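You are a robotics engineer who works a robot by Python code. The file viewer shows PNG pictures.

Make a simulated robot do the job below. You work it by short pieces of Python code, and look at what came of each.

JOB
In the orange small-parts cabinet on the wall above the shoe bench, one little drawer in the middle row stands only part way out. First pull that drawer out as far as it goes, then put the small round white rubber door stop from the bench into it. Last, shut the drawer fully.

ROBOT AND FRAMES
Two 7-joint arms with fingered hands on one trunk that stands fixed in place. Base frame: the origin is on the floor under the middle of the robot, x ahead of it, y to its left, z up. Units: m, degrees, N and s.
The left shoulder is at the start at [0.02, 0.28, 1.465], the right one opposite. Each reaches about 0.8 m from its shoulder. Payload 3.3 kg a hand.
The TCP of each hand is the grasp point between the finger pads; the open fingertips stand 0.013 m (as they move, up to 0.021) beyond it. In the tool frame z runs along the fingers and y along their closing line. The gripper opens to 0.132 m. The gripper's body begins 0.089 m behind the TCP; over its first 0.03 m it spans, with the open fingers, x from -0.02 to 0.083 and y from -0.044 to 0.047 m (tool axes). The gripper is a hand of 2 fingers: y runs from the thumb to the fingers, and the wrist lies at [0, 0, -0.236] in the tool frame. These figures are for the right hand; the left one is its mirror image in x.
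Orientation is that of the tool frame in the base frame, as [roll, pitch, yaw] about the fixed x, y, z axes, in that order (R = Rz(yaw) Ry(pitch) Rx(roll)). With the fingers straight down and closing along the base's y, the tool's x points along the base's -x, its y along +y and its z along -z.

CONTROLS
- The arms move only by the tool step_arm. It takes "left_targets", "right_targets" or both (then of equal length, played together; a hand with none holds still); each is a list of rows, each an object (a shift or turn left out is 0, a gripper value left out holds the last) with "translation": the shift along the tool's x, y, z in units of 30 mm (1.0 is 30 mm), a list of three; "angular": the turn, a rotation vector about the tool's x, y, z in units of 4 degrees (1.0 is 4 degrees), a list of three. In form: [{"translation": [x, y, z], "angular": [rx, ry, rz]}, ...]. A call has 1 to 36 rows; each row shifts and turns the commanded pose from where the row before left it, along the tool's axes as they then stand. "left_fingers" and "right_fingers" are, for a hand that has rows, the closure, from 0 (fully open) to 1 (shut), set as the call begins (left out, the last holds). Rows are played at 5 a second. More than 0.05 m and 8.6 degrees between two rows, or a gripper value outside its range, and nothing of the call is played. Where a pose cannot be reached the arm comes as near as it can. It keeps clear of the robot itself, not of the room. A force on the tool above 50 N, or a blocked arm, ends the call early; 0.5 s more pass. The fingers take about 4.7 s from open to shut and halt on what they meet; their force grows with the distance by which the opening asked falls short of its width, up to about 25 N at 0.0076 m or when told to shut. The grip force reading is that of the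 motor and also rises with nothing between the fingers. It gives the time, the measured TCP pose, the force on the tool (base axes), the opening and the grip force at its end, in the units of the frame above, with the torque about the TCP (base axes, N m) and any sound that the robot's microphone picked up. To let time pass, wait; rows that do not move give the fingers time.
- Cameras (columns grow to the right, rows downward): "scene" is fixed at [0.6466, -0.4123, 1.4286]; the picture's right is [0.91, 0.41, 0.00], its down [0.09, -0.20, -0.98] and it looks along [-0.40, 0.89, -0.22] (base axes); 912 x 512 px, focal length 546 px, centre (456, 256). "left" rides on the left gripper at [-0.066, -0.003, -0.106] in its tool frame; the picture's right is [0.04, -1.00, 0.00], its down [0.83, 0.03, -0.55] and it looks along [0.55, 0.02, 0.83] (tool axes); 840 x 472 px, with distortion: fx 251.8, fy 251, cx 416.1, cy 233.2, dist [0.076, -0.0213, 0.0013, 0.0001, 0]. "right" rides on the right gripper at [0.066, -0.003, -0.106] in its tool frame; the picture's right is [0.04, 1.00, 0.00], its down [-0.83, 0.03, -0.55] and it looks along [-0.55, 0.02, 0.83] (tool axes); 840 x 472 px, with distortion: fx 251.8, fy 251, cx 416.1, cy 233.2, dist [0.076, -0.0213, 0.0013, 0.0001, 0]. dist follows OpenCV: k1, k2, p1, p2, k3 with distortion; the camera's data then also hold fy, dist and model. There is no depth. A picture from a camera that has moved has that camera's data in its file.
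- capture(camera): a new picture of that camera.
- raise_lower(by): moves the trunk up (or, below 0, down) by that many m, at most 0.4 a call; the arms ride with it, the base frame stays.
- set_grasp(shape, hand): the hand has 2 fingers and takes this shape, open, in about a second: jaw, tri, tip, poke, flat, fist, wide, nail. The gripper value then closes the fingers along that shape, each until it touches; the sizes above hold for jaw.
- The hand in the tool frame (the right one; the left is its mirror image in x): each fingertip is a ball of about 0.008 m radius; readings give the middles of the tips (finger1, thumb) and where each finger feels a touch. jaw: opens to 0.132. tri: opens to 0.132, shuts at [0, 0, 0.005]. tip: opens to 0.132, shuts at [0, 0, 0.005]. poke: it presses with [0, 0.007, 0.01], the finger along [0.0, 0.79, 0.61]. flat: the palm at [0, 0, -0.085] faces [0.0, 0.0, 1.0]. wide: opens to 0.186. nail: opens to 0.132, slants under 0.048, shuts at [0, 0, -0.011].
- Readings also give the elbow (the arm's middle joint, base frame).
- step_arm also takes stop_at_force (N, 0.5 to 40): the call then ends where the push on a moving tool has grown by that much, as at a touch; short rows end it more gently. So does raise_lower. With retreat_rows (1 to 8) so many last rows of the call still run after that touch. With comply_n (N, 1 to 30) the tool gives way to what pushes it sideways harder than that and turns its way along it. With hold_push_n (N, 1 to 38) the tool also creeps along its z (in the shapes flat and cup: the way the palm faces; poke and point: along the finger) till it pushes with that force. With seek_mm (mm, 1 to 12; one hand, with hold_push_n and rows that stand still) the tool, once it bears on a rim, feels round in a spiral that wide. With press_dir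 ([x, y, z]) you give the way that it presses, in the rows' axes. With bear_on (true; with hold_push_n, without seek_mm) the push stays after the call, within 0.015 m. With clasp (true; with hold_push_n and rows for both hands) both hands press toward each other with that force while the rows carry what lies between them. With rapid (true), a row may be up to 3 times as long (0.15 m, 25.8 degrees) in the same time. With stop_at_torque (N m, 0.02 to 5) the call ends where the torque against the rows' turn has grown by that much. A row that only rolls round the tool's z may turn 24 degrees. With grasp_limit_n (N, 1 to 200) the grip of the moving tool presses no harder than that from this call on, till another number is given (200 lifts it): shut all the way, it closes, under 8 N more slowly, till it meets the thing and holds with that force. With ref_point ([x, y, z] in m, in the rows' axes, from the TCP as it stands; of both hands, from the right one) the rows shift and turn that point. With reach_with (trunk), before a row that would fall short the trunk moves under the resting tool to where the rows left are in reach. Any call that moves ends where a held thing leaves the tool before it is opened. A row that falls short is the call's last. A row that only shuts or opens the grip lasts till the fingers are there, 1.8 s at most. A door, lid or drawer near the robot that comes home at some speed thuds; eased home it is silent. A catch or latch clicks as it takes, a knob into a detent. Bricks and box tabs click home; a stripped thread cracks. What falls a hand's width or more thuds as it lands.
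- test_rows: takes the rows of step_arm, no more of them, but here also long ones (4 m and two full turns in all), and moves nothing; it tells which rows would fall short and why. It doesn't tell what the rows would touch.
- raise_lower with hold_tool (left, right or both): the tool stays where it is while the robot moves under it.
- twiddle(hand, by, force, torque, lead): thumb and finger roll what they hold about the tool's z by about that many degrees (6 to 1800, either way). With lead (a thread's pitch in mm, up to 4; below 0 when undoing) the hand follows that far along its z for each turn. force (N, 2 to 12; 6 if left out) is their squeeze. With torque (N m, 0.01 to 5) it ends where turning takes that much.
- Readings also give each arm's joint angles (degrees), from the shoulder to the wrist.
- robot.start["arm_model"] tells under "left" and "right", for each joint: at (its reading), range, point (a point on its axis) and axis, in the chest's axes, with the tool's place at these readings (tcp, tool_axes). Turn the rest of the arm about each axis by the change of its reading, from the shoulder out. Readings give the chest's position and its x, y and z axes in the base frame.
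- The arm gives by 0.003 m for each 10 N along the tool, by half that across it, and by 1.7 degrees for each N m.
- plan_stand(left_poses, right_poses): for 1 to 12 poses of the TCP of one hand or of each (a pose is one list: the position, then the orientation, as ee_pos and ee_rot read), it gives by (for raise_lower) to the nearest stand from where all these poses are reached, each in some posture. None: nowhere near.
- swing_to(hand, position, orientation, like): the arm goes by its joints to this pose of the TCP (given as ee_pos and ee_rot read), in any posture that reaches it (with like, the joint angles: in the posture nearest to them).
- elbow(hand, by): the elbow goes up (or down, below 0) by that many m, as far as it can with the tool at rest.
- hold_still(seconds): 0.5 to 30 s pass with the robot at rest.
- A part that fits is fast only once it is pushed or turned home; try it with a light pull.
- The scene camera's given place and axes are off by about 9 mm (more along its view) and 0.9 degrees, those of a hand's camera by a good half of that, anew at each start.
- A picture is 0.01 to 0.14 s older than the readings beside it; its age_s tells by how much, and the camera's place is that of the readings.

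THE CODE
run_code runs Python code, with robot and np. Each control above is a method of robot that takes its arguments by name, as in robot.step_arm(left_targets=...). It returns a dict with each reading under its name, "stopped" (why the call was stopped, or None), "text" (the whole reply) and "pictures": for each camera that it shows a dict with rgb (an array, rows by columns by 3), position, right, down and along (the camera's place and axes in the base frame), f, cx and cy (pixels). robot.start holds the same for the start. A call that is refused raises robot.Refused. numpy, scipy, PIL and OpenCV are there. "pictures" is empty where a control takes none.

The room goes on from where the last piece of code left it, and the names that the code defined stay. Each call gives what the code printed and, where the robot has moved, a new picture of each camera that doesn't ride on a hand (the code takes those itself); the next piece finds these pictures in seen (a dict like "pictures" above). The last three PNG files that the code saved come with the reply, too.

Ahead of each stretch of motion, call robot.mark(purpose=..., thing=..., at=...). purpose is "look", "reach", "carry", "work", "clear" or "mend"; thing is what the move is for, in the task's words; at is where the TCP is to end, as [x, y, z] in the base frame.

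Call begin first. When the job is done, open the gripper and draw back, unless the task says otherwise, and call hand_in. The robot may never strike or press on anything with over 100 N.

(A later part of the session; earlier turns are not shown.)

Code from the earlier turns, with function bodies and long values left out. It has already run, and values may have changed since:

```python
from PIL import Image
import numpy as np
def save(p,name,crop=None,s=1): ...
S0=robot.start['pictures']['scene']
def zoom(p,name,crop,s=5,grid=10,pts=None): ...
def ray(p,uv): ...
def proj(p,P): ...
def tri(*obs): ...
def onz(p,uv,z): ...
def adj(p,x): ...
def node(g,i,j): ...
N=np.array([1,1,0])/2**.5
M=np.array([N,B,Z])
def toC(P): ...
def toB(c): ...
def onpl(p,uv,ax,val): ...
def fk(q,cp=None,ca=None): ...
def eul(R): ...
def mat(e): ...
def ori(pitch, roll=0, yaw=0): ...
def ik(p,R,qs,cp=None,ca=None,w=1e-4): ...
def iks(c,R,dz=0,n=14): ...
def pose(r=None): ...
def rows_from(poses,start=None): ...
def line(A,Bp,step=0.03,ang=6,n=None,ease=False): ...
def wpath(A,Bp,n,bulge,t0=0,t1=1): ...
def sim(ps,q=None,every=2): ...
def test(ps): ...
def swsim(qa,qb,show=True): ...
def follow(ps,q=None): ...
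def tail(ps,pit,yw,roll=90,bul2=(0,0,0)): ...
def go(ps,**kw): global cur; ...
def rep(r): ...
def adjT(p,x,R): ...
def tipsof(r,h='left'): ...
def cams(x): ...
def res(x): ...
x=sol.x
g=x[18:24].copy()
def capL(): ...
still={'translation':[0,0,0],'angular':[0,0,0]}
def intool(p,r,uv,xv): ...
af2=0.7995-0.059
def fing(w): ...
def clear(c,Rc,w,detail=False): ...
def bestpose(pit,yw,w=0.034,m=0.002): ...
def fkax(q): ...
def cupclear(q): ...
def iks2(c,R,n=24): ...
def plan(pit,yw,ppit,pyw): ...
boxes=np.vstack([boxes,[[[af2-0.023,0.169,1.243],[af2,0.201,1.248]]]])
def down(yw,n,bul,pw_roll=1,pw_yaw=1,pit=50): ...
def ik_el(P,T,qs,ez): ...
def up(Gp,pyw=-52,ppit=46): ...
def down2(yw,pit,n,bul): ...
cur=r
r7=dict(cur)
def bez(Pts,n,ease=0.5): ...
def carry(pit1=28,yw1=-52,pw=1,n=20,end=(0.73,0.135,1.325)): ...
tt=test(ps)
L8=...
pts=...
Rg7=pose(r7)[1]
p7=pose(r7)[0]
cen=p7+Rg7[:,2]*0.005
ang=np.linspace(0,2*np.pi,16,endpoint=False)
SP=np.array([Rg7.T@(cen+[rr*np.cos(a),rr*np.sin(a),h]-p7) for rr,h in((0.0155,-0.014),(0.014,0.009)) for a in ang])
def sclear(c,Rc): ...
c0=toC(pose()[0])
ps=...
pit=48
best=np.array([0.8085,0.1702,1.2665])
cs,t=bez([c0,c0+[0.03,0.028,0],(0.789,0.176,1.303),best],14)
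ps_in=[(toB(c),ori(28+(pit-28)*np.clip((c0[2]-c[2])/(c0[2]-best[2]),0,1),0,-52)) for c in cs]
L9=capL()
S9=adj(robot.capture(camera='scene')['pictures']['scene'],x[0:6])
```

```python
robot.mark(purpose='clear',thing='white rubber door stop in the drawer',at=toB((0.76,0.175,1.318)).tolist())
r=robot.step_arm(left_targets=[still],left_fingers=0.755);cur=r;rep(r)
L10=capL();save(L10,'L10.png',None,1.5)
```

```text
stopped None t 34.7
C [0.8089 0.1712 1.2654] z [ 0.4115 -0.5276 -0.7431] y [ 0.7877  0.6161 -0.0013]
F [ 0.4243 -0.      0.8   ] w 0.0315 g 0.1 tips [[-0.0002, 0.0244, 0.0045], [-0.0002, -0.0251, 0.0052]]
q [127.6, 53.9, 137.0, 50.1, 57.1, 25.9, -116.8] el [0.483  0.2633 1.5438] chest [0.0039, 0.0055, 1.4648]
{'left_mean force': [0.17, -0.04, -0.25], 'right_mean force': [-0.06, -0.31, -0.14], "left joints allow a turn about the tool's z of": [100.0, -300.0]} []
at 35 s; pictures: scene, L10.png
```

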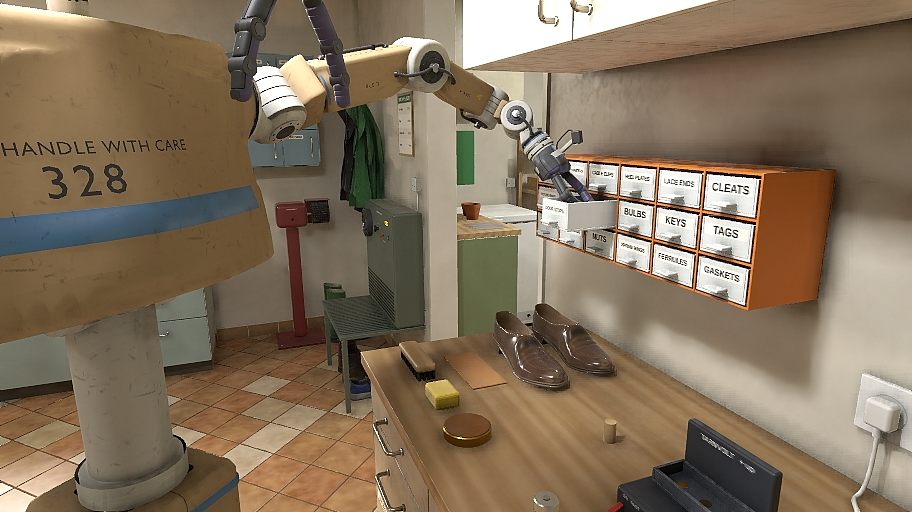

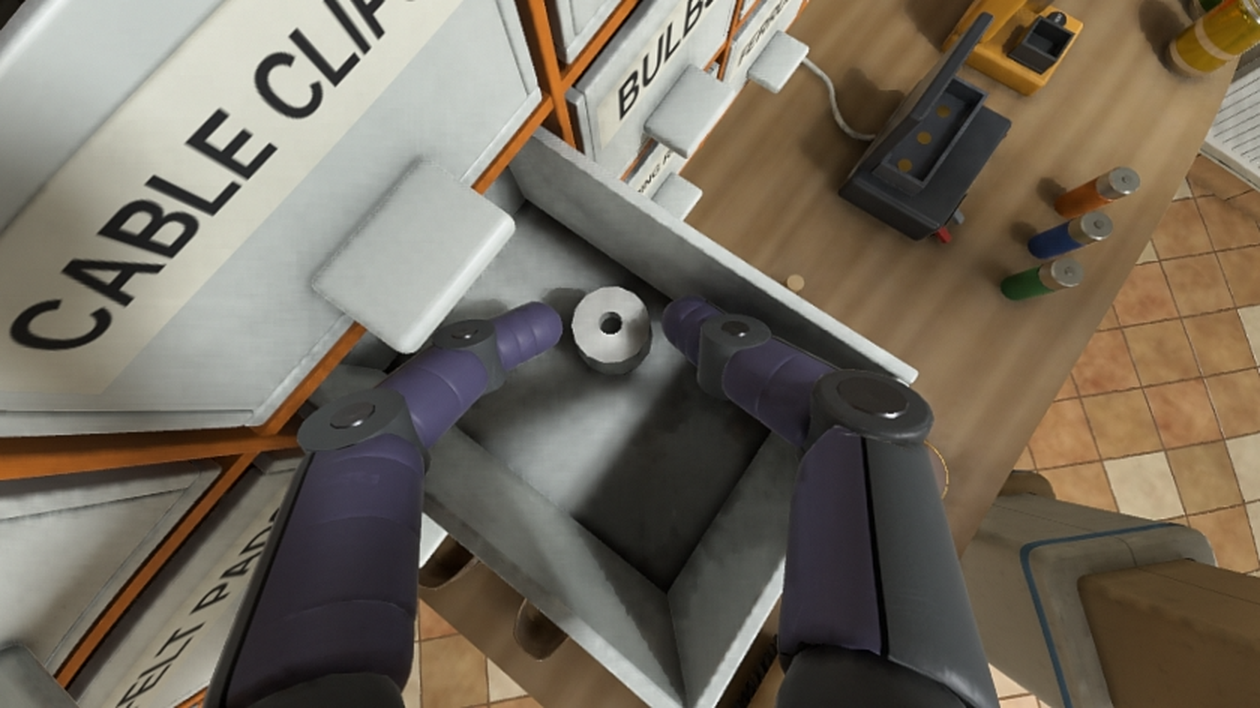

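```python
c0=toC(pose()[0]);c1=np.array([0.772,0.177,1.314])
cs,t=bez([c0,c0+[-0.012,0.003,0.022],c1+[0.016,-0.001,-0.008],c1],8,0.4)
ps_out=[(toB(c),ori(48+(30-48)*(c[2]-c0[2])/(c1[2]-c0[2]),0,-52)) for c in cs]
def topush(yw,pit,cstart):
    c2=np.array([0.720,0.187,1.272])
    cs,t=bez([cstart,cstart+[-0.045,0.005,0.006],c2+[-0.012,0,0.04],c2],10,0.4)
    return[(toB(c),ori(30+(pit-30)*u,0,-52+(yw+52)*u)) for c,u in zip(cs,t)]
for yw,pit in[(-20,28),(-10,30)]:
    ps=ps_out+topush(yw,pit,c1);ps+=line(ps[-1],(ps[-1][0]+N*0.117,ps[-1][1]),n=4)
    print(test(ps))
    for (P,T),qq in zip(ps,follow(ps)):
        d=clear(toC(P),M@T,0.032,True);print(np.round(toC(P),3),np.round(qq),round(cupclear(qq),3),round(d.min(),4),d.argmin())
```

```text
every row is in reach
[0.806 0.172 1.27 ] [ 128.   55.  137.   51.   58.   24. -118.] 0.011 0.0032 2
[0.803 0.173 1.277] [ 130.   55.  134.   54.   59.   21. -119.] 0.012 0.0053 1
[0.798 0.174 1.284] [ 133.   55.  132.   57.   61.   18. -121.] 0.013 0.0061 1
[0.794 0.175 1.292] [ 136.   55.  129.   60.   63.   16. -123.] 0.016 0.0068 4
[0.788 0.175 1.3  ] [ 138.   55.  127.   63.   65.   13. -126.] 0.021 0.01 4
[0.783 0.176 1.306] [ 140.   55.  125.   66.   66.   11. -128.] 0.026 0.0149 4
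[0.777 0.177 1.311] [ 142.   55.  123.   69.   68.    9. -129.] 0.031 0.0186 0
[0.772 0.177 1.314] [ 143.   55.  122.   71.   69.    8. -131.] 0.035 0.0191 0
[0.766 0.178 1.315] [ 144.   52.  119.   77.   69.    4. -133.] 0.038 0.0181 0
[0.758 0.179 1.315] [ 145.   49.  116.   84.   68.   -0. -135.] 0.045 0.0182 0
[0.748 0.18  1.316] [ 146.   46.  114.   91.   68.   -5. -137.] 0.056 0.0191 0
[0.738 0.181 1.315] [ 147.   43.  113.   99.   67.   -9. -139.] 0.069 0.0205 0
[0.728 0.183 1.312] [ 147.   41.  112.  105.   67.  -14. -141.] 0.085 0.0149 0
[0.72  0.185 1.305] [ 147.   41.  113.  111.   66.  -19. -143.] 0.1 0.0086 0
[0.717 0.186 1.296] [ 146.   41.  114.  114.   64.  -25. -143.] 0.112 0.0025 0
[0.717 0.187 1.286] [ 145.   41.  117.  116.   62.  -30. -143.] 0.121 0.001 0
[0.718 0.187 1.278] [ 144.   41.  120.  118.   60.  -34. -142.] 0.126 0.0005 0
[0.72  0.187 1.272] [ 142.   41.  122.  118.   58.  -37. -140.] 0.128 -0.0004 0
[0.749 0.187 1.272] [ 140.   40.  125.  111.   52.  -35. -131.] 0.105 -0.0116 0
[0.778 0.187 1.272] [ 138.   41.  128.  103.   47.  -32. -124.] 0.086 -0.0119 0
[0.808 0.187 1.272] [ 135.   42.  131.   95.   42.  -28. -119.] 0.071 -0.0108 2
[0.837 0.187 1.272] [ 132.   44.  135.   86.   39.  -24. -114.] 0.061 -0.0108 2
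every row is in reach
[0.806 0.172 1.27 ] [ 128.   55.  137.   51.   58.   24. -118.] 0.011 0.0032 2
[0.803 0.173 1.277] [ 130.   55.  134.   54.   59.   21. -119.] 0.012 0.0053 1
[0.798 0.174 1.284] [ 133.   55.  132.   57.   61.   18. -121.] 0.013 0.0061 1
[0.794 0.175 1.292] [ 136.   55.  129.   60.   63.   16. -123.] 0.016 0.0068 4
[0.788 0.175 1.3  ] [ 138.   55.  127.   63.   65.   13. -126.] 0.021 0.01 4
[0.783 0.176 1.306] [ 140.   55.  125.   66.   66.   11. -128.] 0.026 0.0149 4
[0.777 0.177 1.311] [ 142.   55.  123.   69.   68.    9. -129.] 0.031 0.0186 0
[0.772 0.177 1.314] [ 143.   55.  122.   71.   69.    8. -131.] 0.035 0.0191 0
[0.766 0.178 1.315] [ 144.   51.  119.   78.   68.    3. -133.] 0.038 0.0181 0
[0.758 0.179 1.315] [ 145.   48.  116.   86.   67.   -2. -134.] 0.046 0.0182 0
[0.748 0.18  1.316] [ 146.   44.  114.   95.   66.   -7. -136.] 0.057 0.0189 0
[0.738 0.181 1.315] [ 147.   41.  113.  103.   65.  -13. -137.] 0.071 0.02 0
[0.728 0.183 1.312] [ 147.   38.  113.  110.   63.  -19. -138.] 0.086 0.0148 0
[0.72  0.185 1.305] [ 146.   36.  115.  116.   60.  -25. -137.] 0.099 0.0092 0
[0.717 0.186 1.296] [ 145.   35.  117.  119.   57.  -32. -135.] 0.108 0.0046 0
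[0.717 0.187 1.286] [ 143.   33.  121.  121.   53.  -38. -130.] 0.112 0.0041 0
[0.718 0.187 1.278] [ 140.   31.  124.  122.   48.  -43. -124.] 0.113 0.0041 0
[0.72  0.187 1.272] [ 138.   29.  127.  123.   42.  -46. -117.] 0.113 0.0036 0
[0.749 0.187 1.272] [ 136.   29.  129.  115.   36.  -43. -109.] 0.091 -0.0106 0
[0.778 0.187 1.272] [ 134.   30.  131.  108.   32.  -38. -103.] 0.073 -0.0111 2
[0.808 0.187 1.272] [132.  31. 133. 100.  28. -34. -99.] 0.059 -0.0111 2
[0.837 0.187 1.272] [129.  33. 136.  91.  26. -29. -95.] 0.049 -0.0111 2
at 35 s; pictures: scene
```

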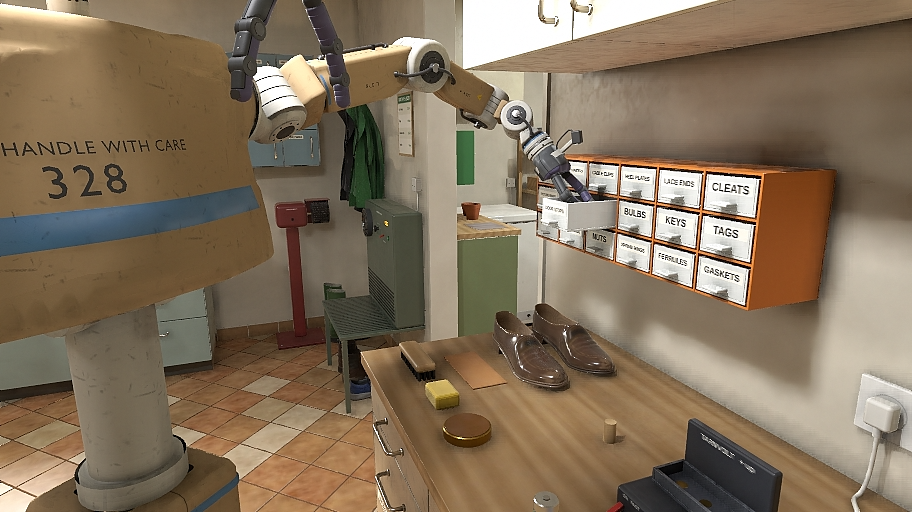

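```python
robot.mark(purpose='clear',thing='white rubber door stop in the drawer',at=toB(c1).tolist())
r=go(ps_out)
L11=capL();save(L11,'L11.png')
if r['stopped'] is None:
    cs0=toC(pose()[0]);c2=np.array([0.717,0.186,1.271])
    cs,t=bez([cs0,cs0+[-0.045,0.005,0.006],c2+[-0.012,0,0.042],c2],10,0.4)
    ps=[(toB(c),ori(30-2*u,0,-52+42*u)) for c,u in zip(cs,t)]
    robot.mark(purpose='reach',thing='front of the open drawer',at=toB(c2).tolist())
    r=go(ps,left_fingers=0.9)
    L12=capL();save(L12,'L12.png',None,1.5)
    S12=adj(robot.capture(camera='scene')['pictures']['scene'],x[0:6]);zoom(S12,'b.png',(460,120,660,260),5,20)
```

```text
stopped None t 37.3
C [0.7717 0.1758 1.3154] z [ 0.5297 -0.6818 -0.5045] y [0.7906 0.6123 0.0026]
F [ 0.3536  0.9192 -0.2   ] w 0.0316 g 0.1 tips [[-0.0002, 0.0244, 0.0045], [-0.0002, -0.0251, 0.0052]]
q [144.5, 54.1, 120.6, 72.3, 68.6, 8.7, -131.8] el [0.459  0.2898 1.582 ] chest [0.0034, 0.0054, 1.4648]
{"left joints allow a turn about the tool's z of": [50.0, -320.0]} []
stopped None t 39.8
C [0.7174 0.186  1.2699] z [ 0.869  -0.1563 -0.4694] y [ 0.174   0.9847 -0.0057]
F [-0.495  -0.0707 -1.2   ] w 0.0133 g 0.1 tips [[-0.0006, 0.0147, 0.0051], [-0.0006, -0.0159, 0.0039]]
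q [140.1, 33.3, 127.4, 124.4, 45.0, -49.4, -124.1] el [0.4498 0.1959 1.6318] chest [0.0042, 0.004, 1.4638]
{"left joints allow a turn about the tool's z of": [70.0, -310.0]} []
at 40 s; pictures: scene, L11.png, L12.png, b.png
```

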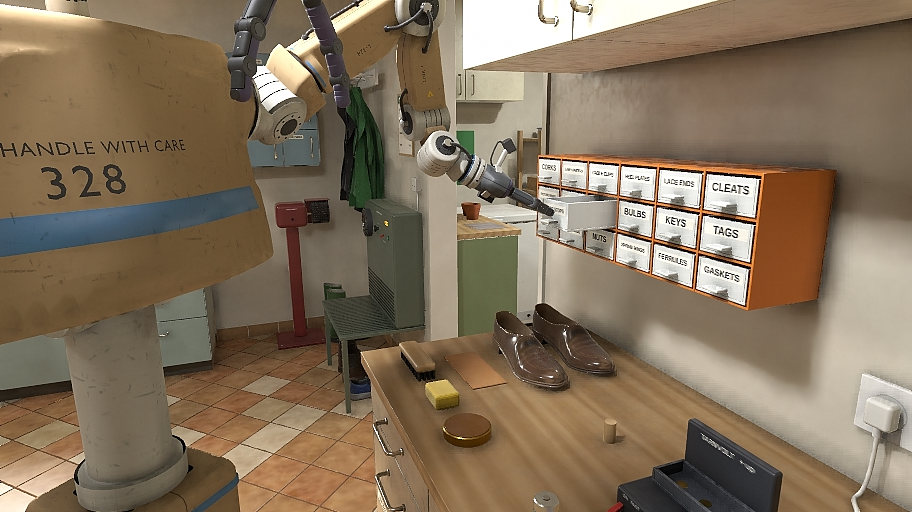

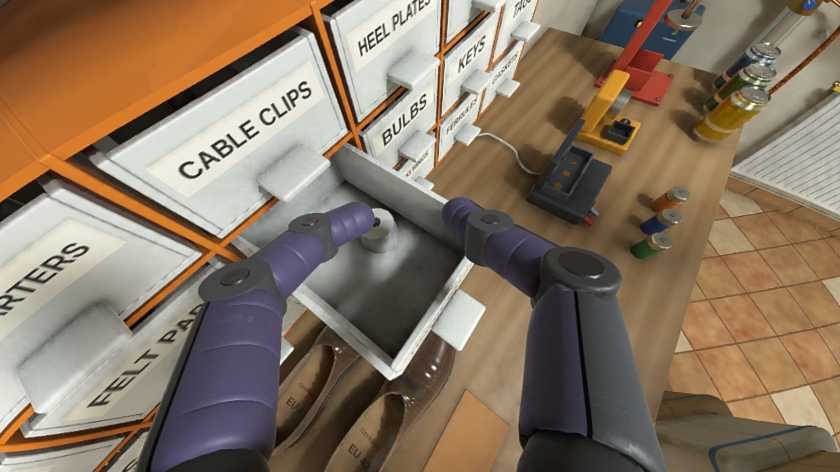

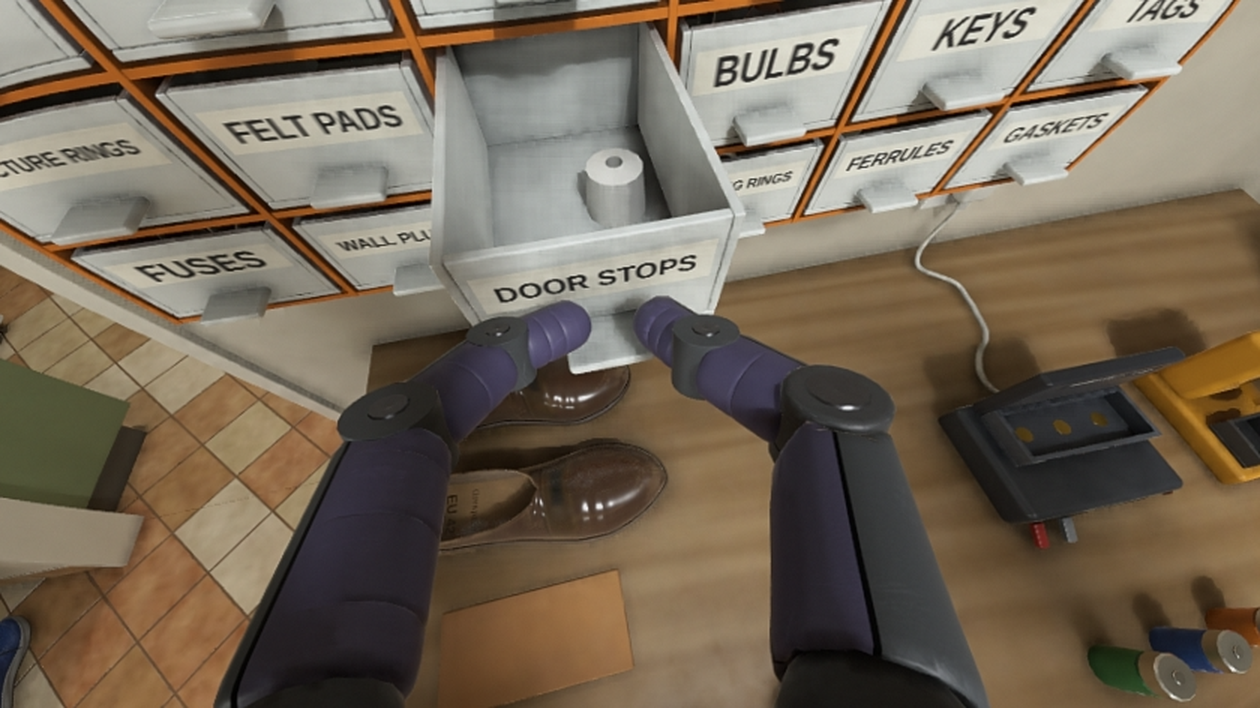

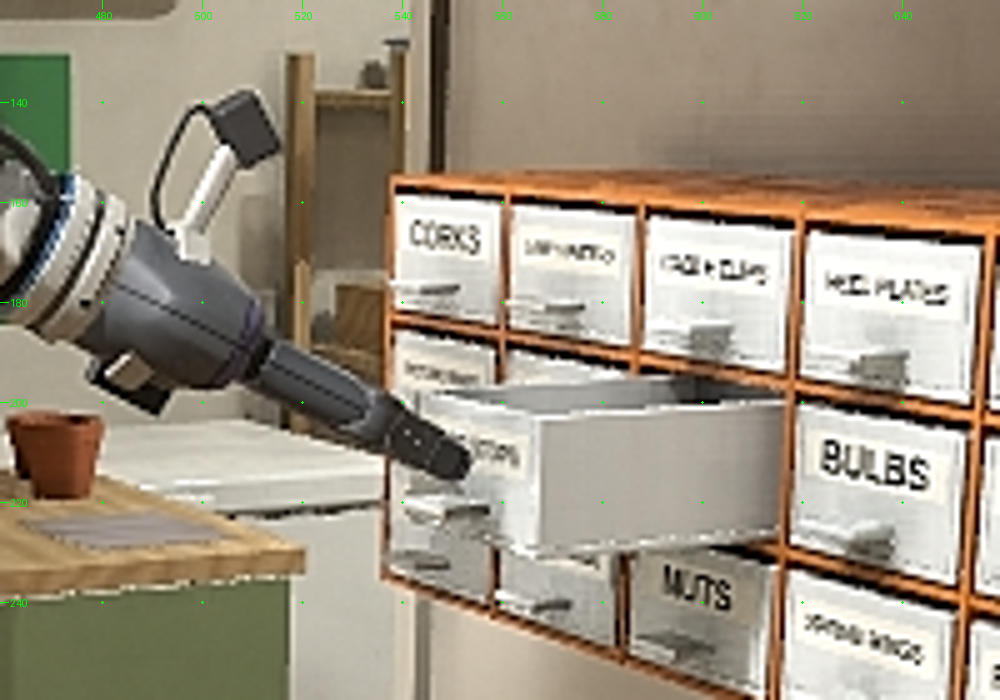

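```python
p,R=pose()
d=np.cumsum([0.005]*22+[0.004,0.003]+[0.0022]*7);print(d[-1])
ps=[(p+N*k,R) for k in d];tt=test(ps);print(tt)
if tt.startswith('every'):
    robot.mark(purpose='work',thing='drawer: push it fully shut',at=(p+N*0.118).tolist())
    r=go(ps,stop_at_force=5)
    L13=capL();save(L13,'L13.png',None,1.5)
    S13=adj(robot.capture(camera='scene')['pictures']['scene'],x[0:6]);zoom(S13,'b.png',(520,150,680,270),7,20)
```

```text
0.13240000000000005
every row is in reach
stopped stopped in row 27 (left hand): the force on the tool changed by as much as was asked; the commanded pose now lies on the row's line, as far along as the tool got t 45.7
C [0.8325 0.1881 1.2695] z [ 0.8679 -0.1576 -0.471 ] y [ 0.1757  0.9844 -0.0058]
F [-3.5355 -0.7071 -0.8   ] w 0.0143 g 0.1 tips [[-0.0006, 0.0147, 0.0051], [-0.0006, -0.0159, 0.0039]]
q [123.8, 28.9, 130.0, 93.0, 31.8, -35.4, -90.2] el [0.4784 0.1464 1.5884] chest [0.0025, 0.0032, 1.464]
{'left_touch': [[-0.0053, 0.012, 0.0141], None], "left joints allow a turn about the tool's z of": [360.0, -280.0], 'heard': 'thud', 'stopped in row 27 (left hand)': "the force on the tool changed by as much as was asked; the commanded pose now lies on the row's line, as far along as the tool got"} []
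at 46 s; pictures: scene, L13.png, b.png
```

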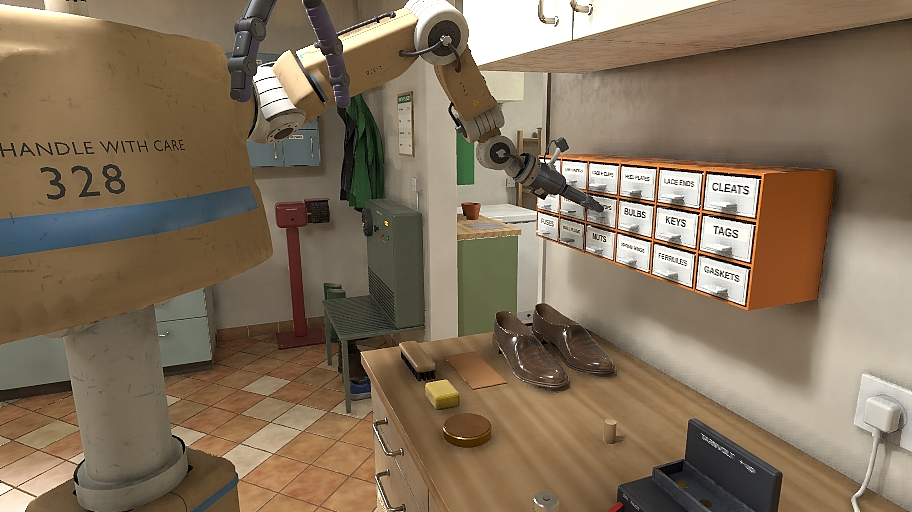

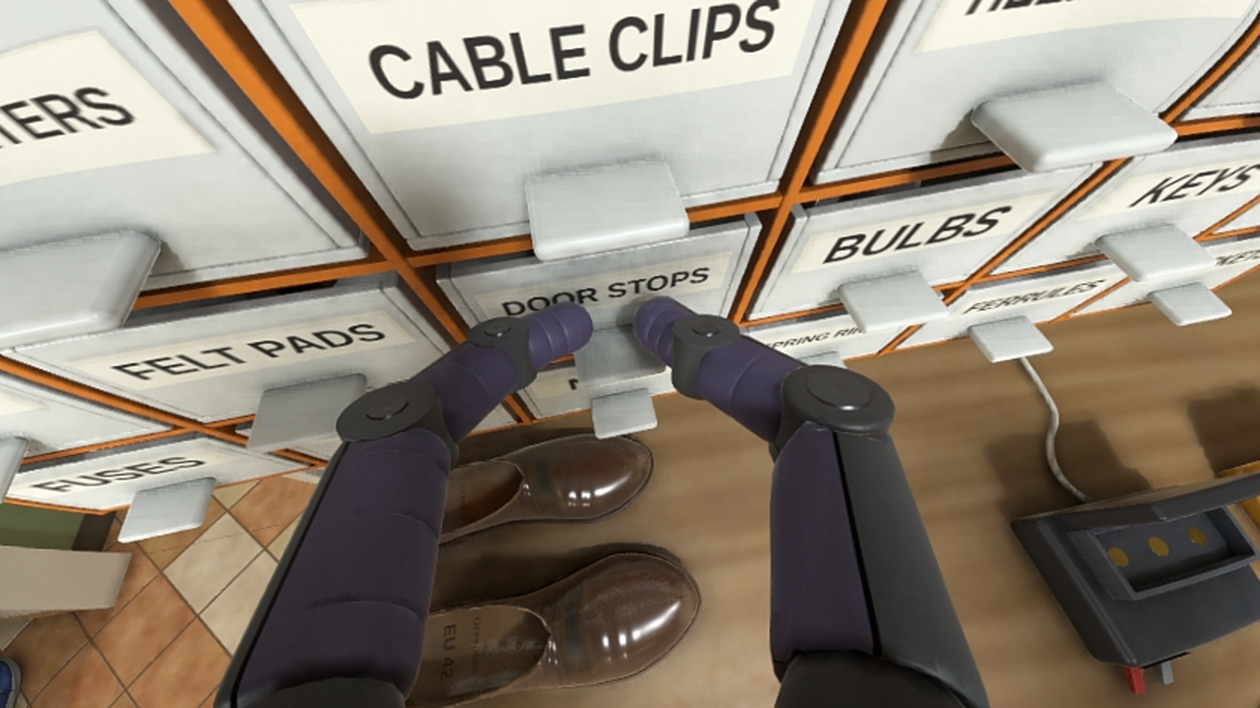

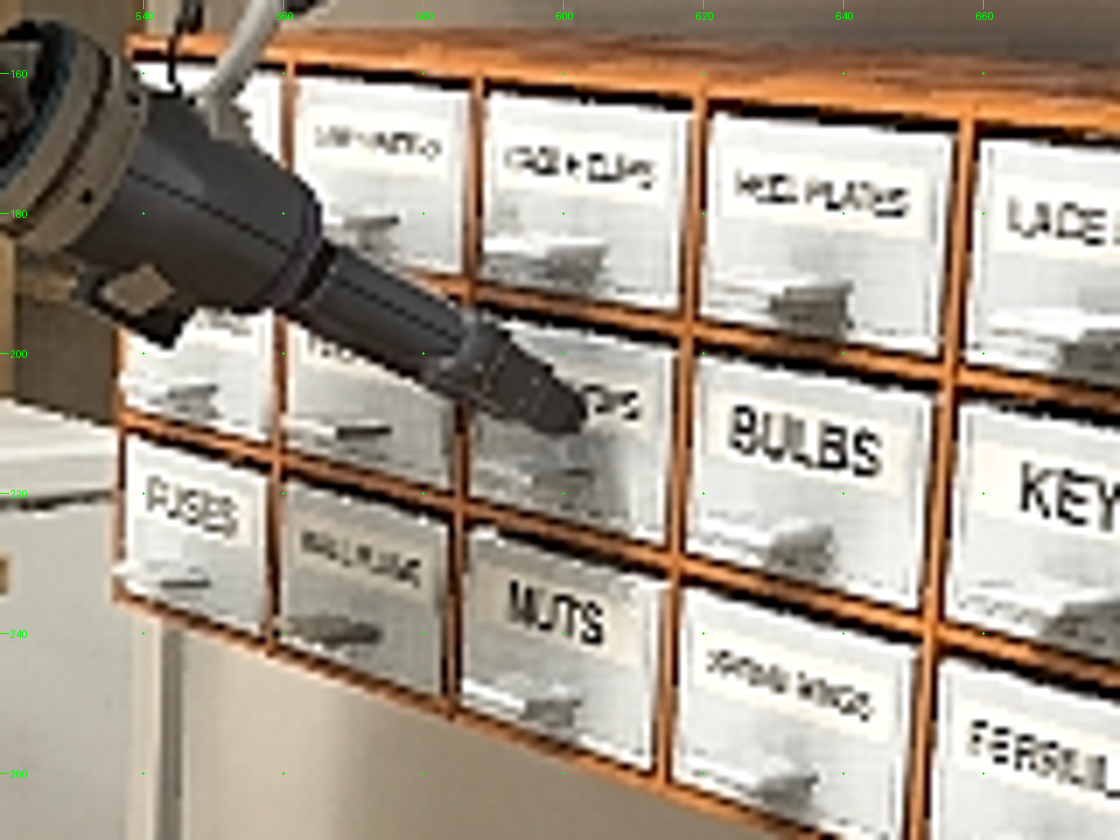

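```python
p,R=pose();tgt=(p-N*0.13,R)
ps=line((p,R),tgt,n=10);tt=test(ps);print(tt)
if tt.startswith('every'):
    robot.mark(purpose='clear',thing='shut drawer',at=tgt[0].tolist())
    r=go(ps,left_fingers=0.0)
    L14=capL();save(L14,'L14.png',None,1.5)
    S14=adj(robot.capture(camera='scene')['pictures']['scene'],x[0:6]);zoom(S14,'b.png',(520,150,680,270),7,20)
    dimg=np.abs(S14['rgb'].astype(int)-S0['rgb'].astype(int)).clip(0,85)*3
    Image.fromarray(dimg.astype(np.uint8)).save('d.png')
```

```text
every row is in reach
stopped None t 48.5
C [0.7048 0.1863 1.271 ] z [ 0.8677 -0.1543 -0.4725] y [ 0.1724  0.985  -0.0049]
F [ 0.9192  0.0707 -0.2   ] w 0.1304 g 0.1 tips [[0.0001, 0.0739, 0.0051], [-0.0002, -0.0742, 0.0035]]
q [131.8, 28.1, 121.8, 127.0, 59.3, -52.0, -125.5] el [0.4595 0.1587 1.6202] chest [0.0042, 0.0029, 1.4648]
{"left joints allow a turn about the tool's z of": [50.0, -310.0]} []
at 48 s; pictures: scene, L14.png, b.png, d.png
```

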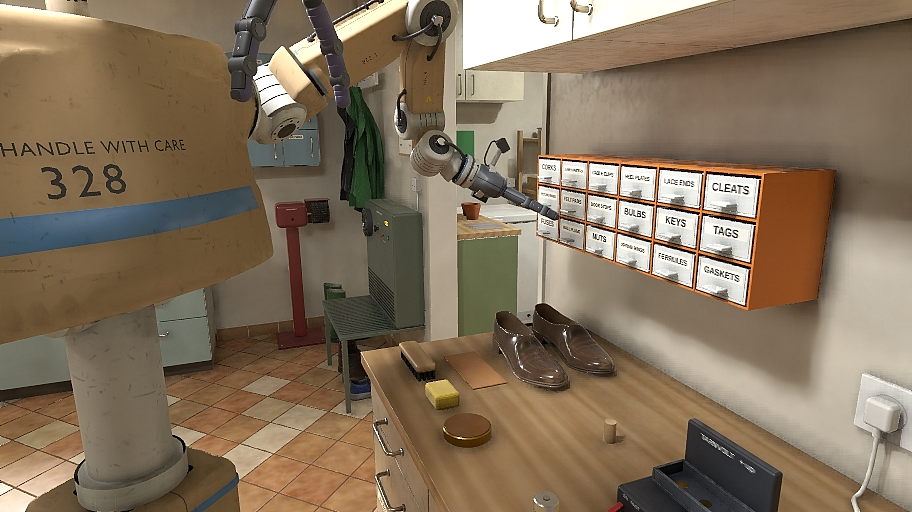

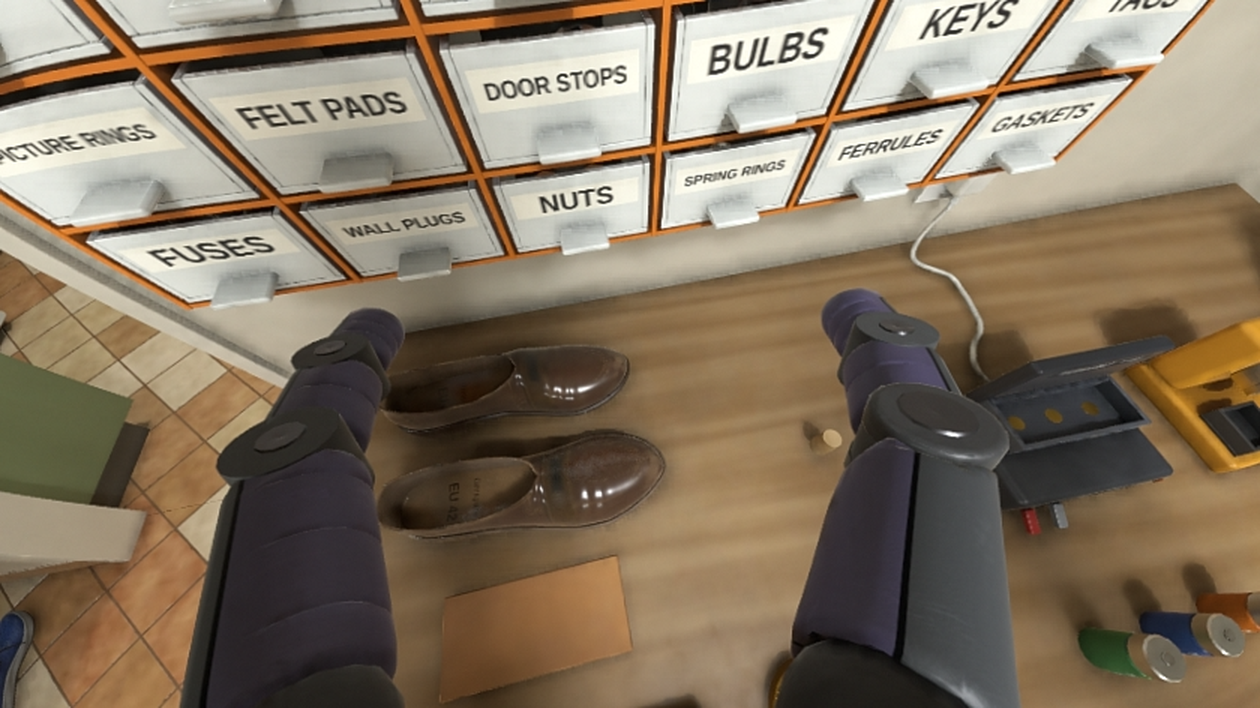

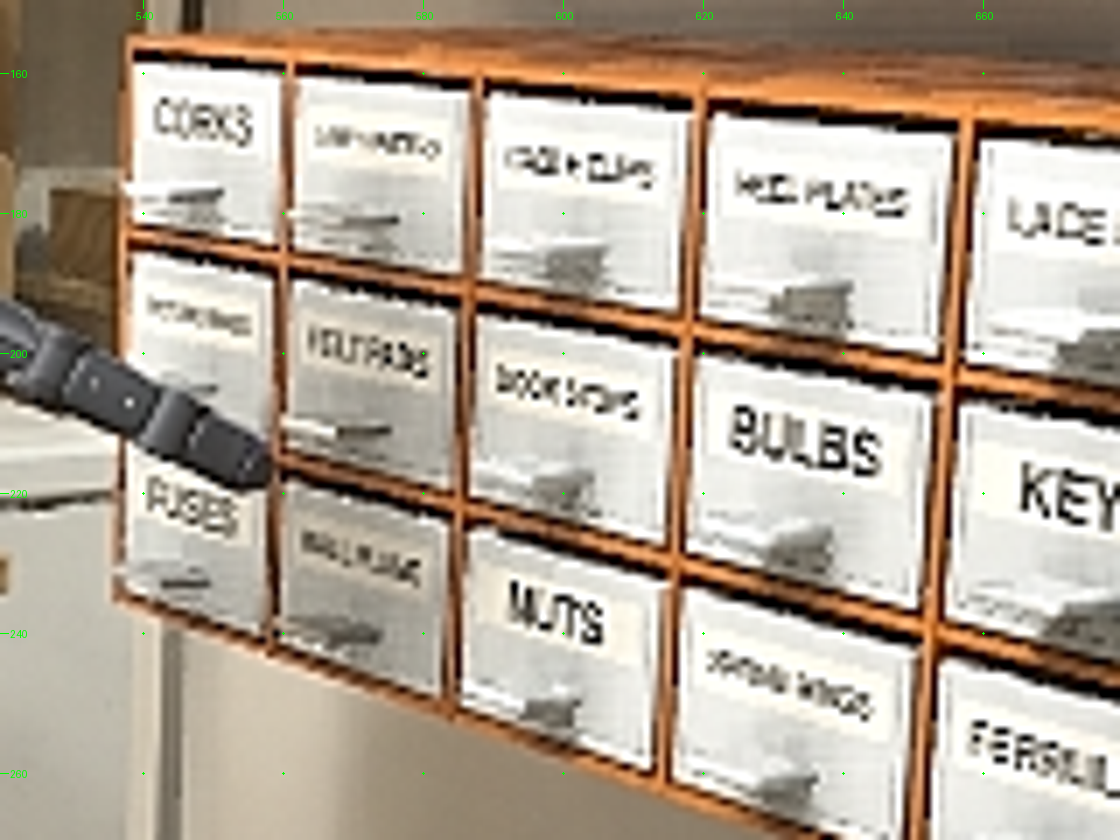

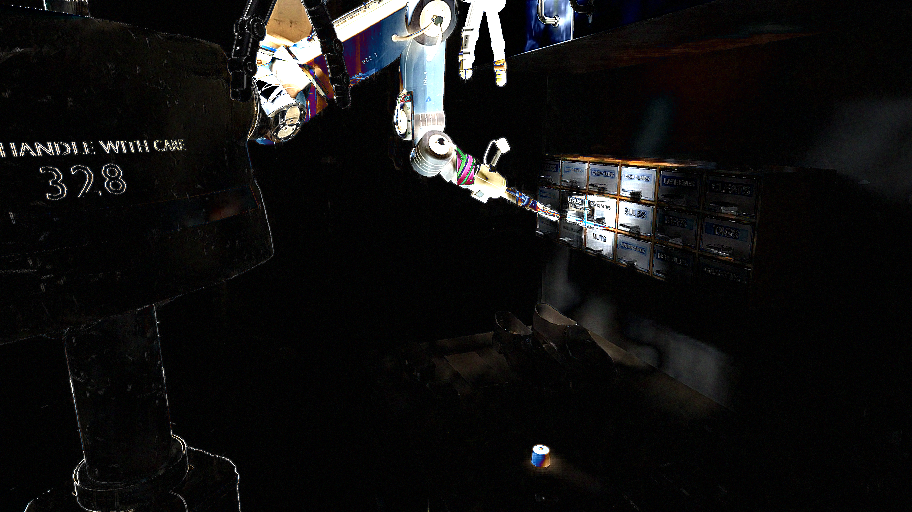

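Request:
hand_in()

```text
Handed in.
```

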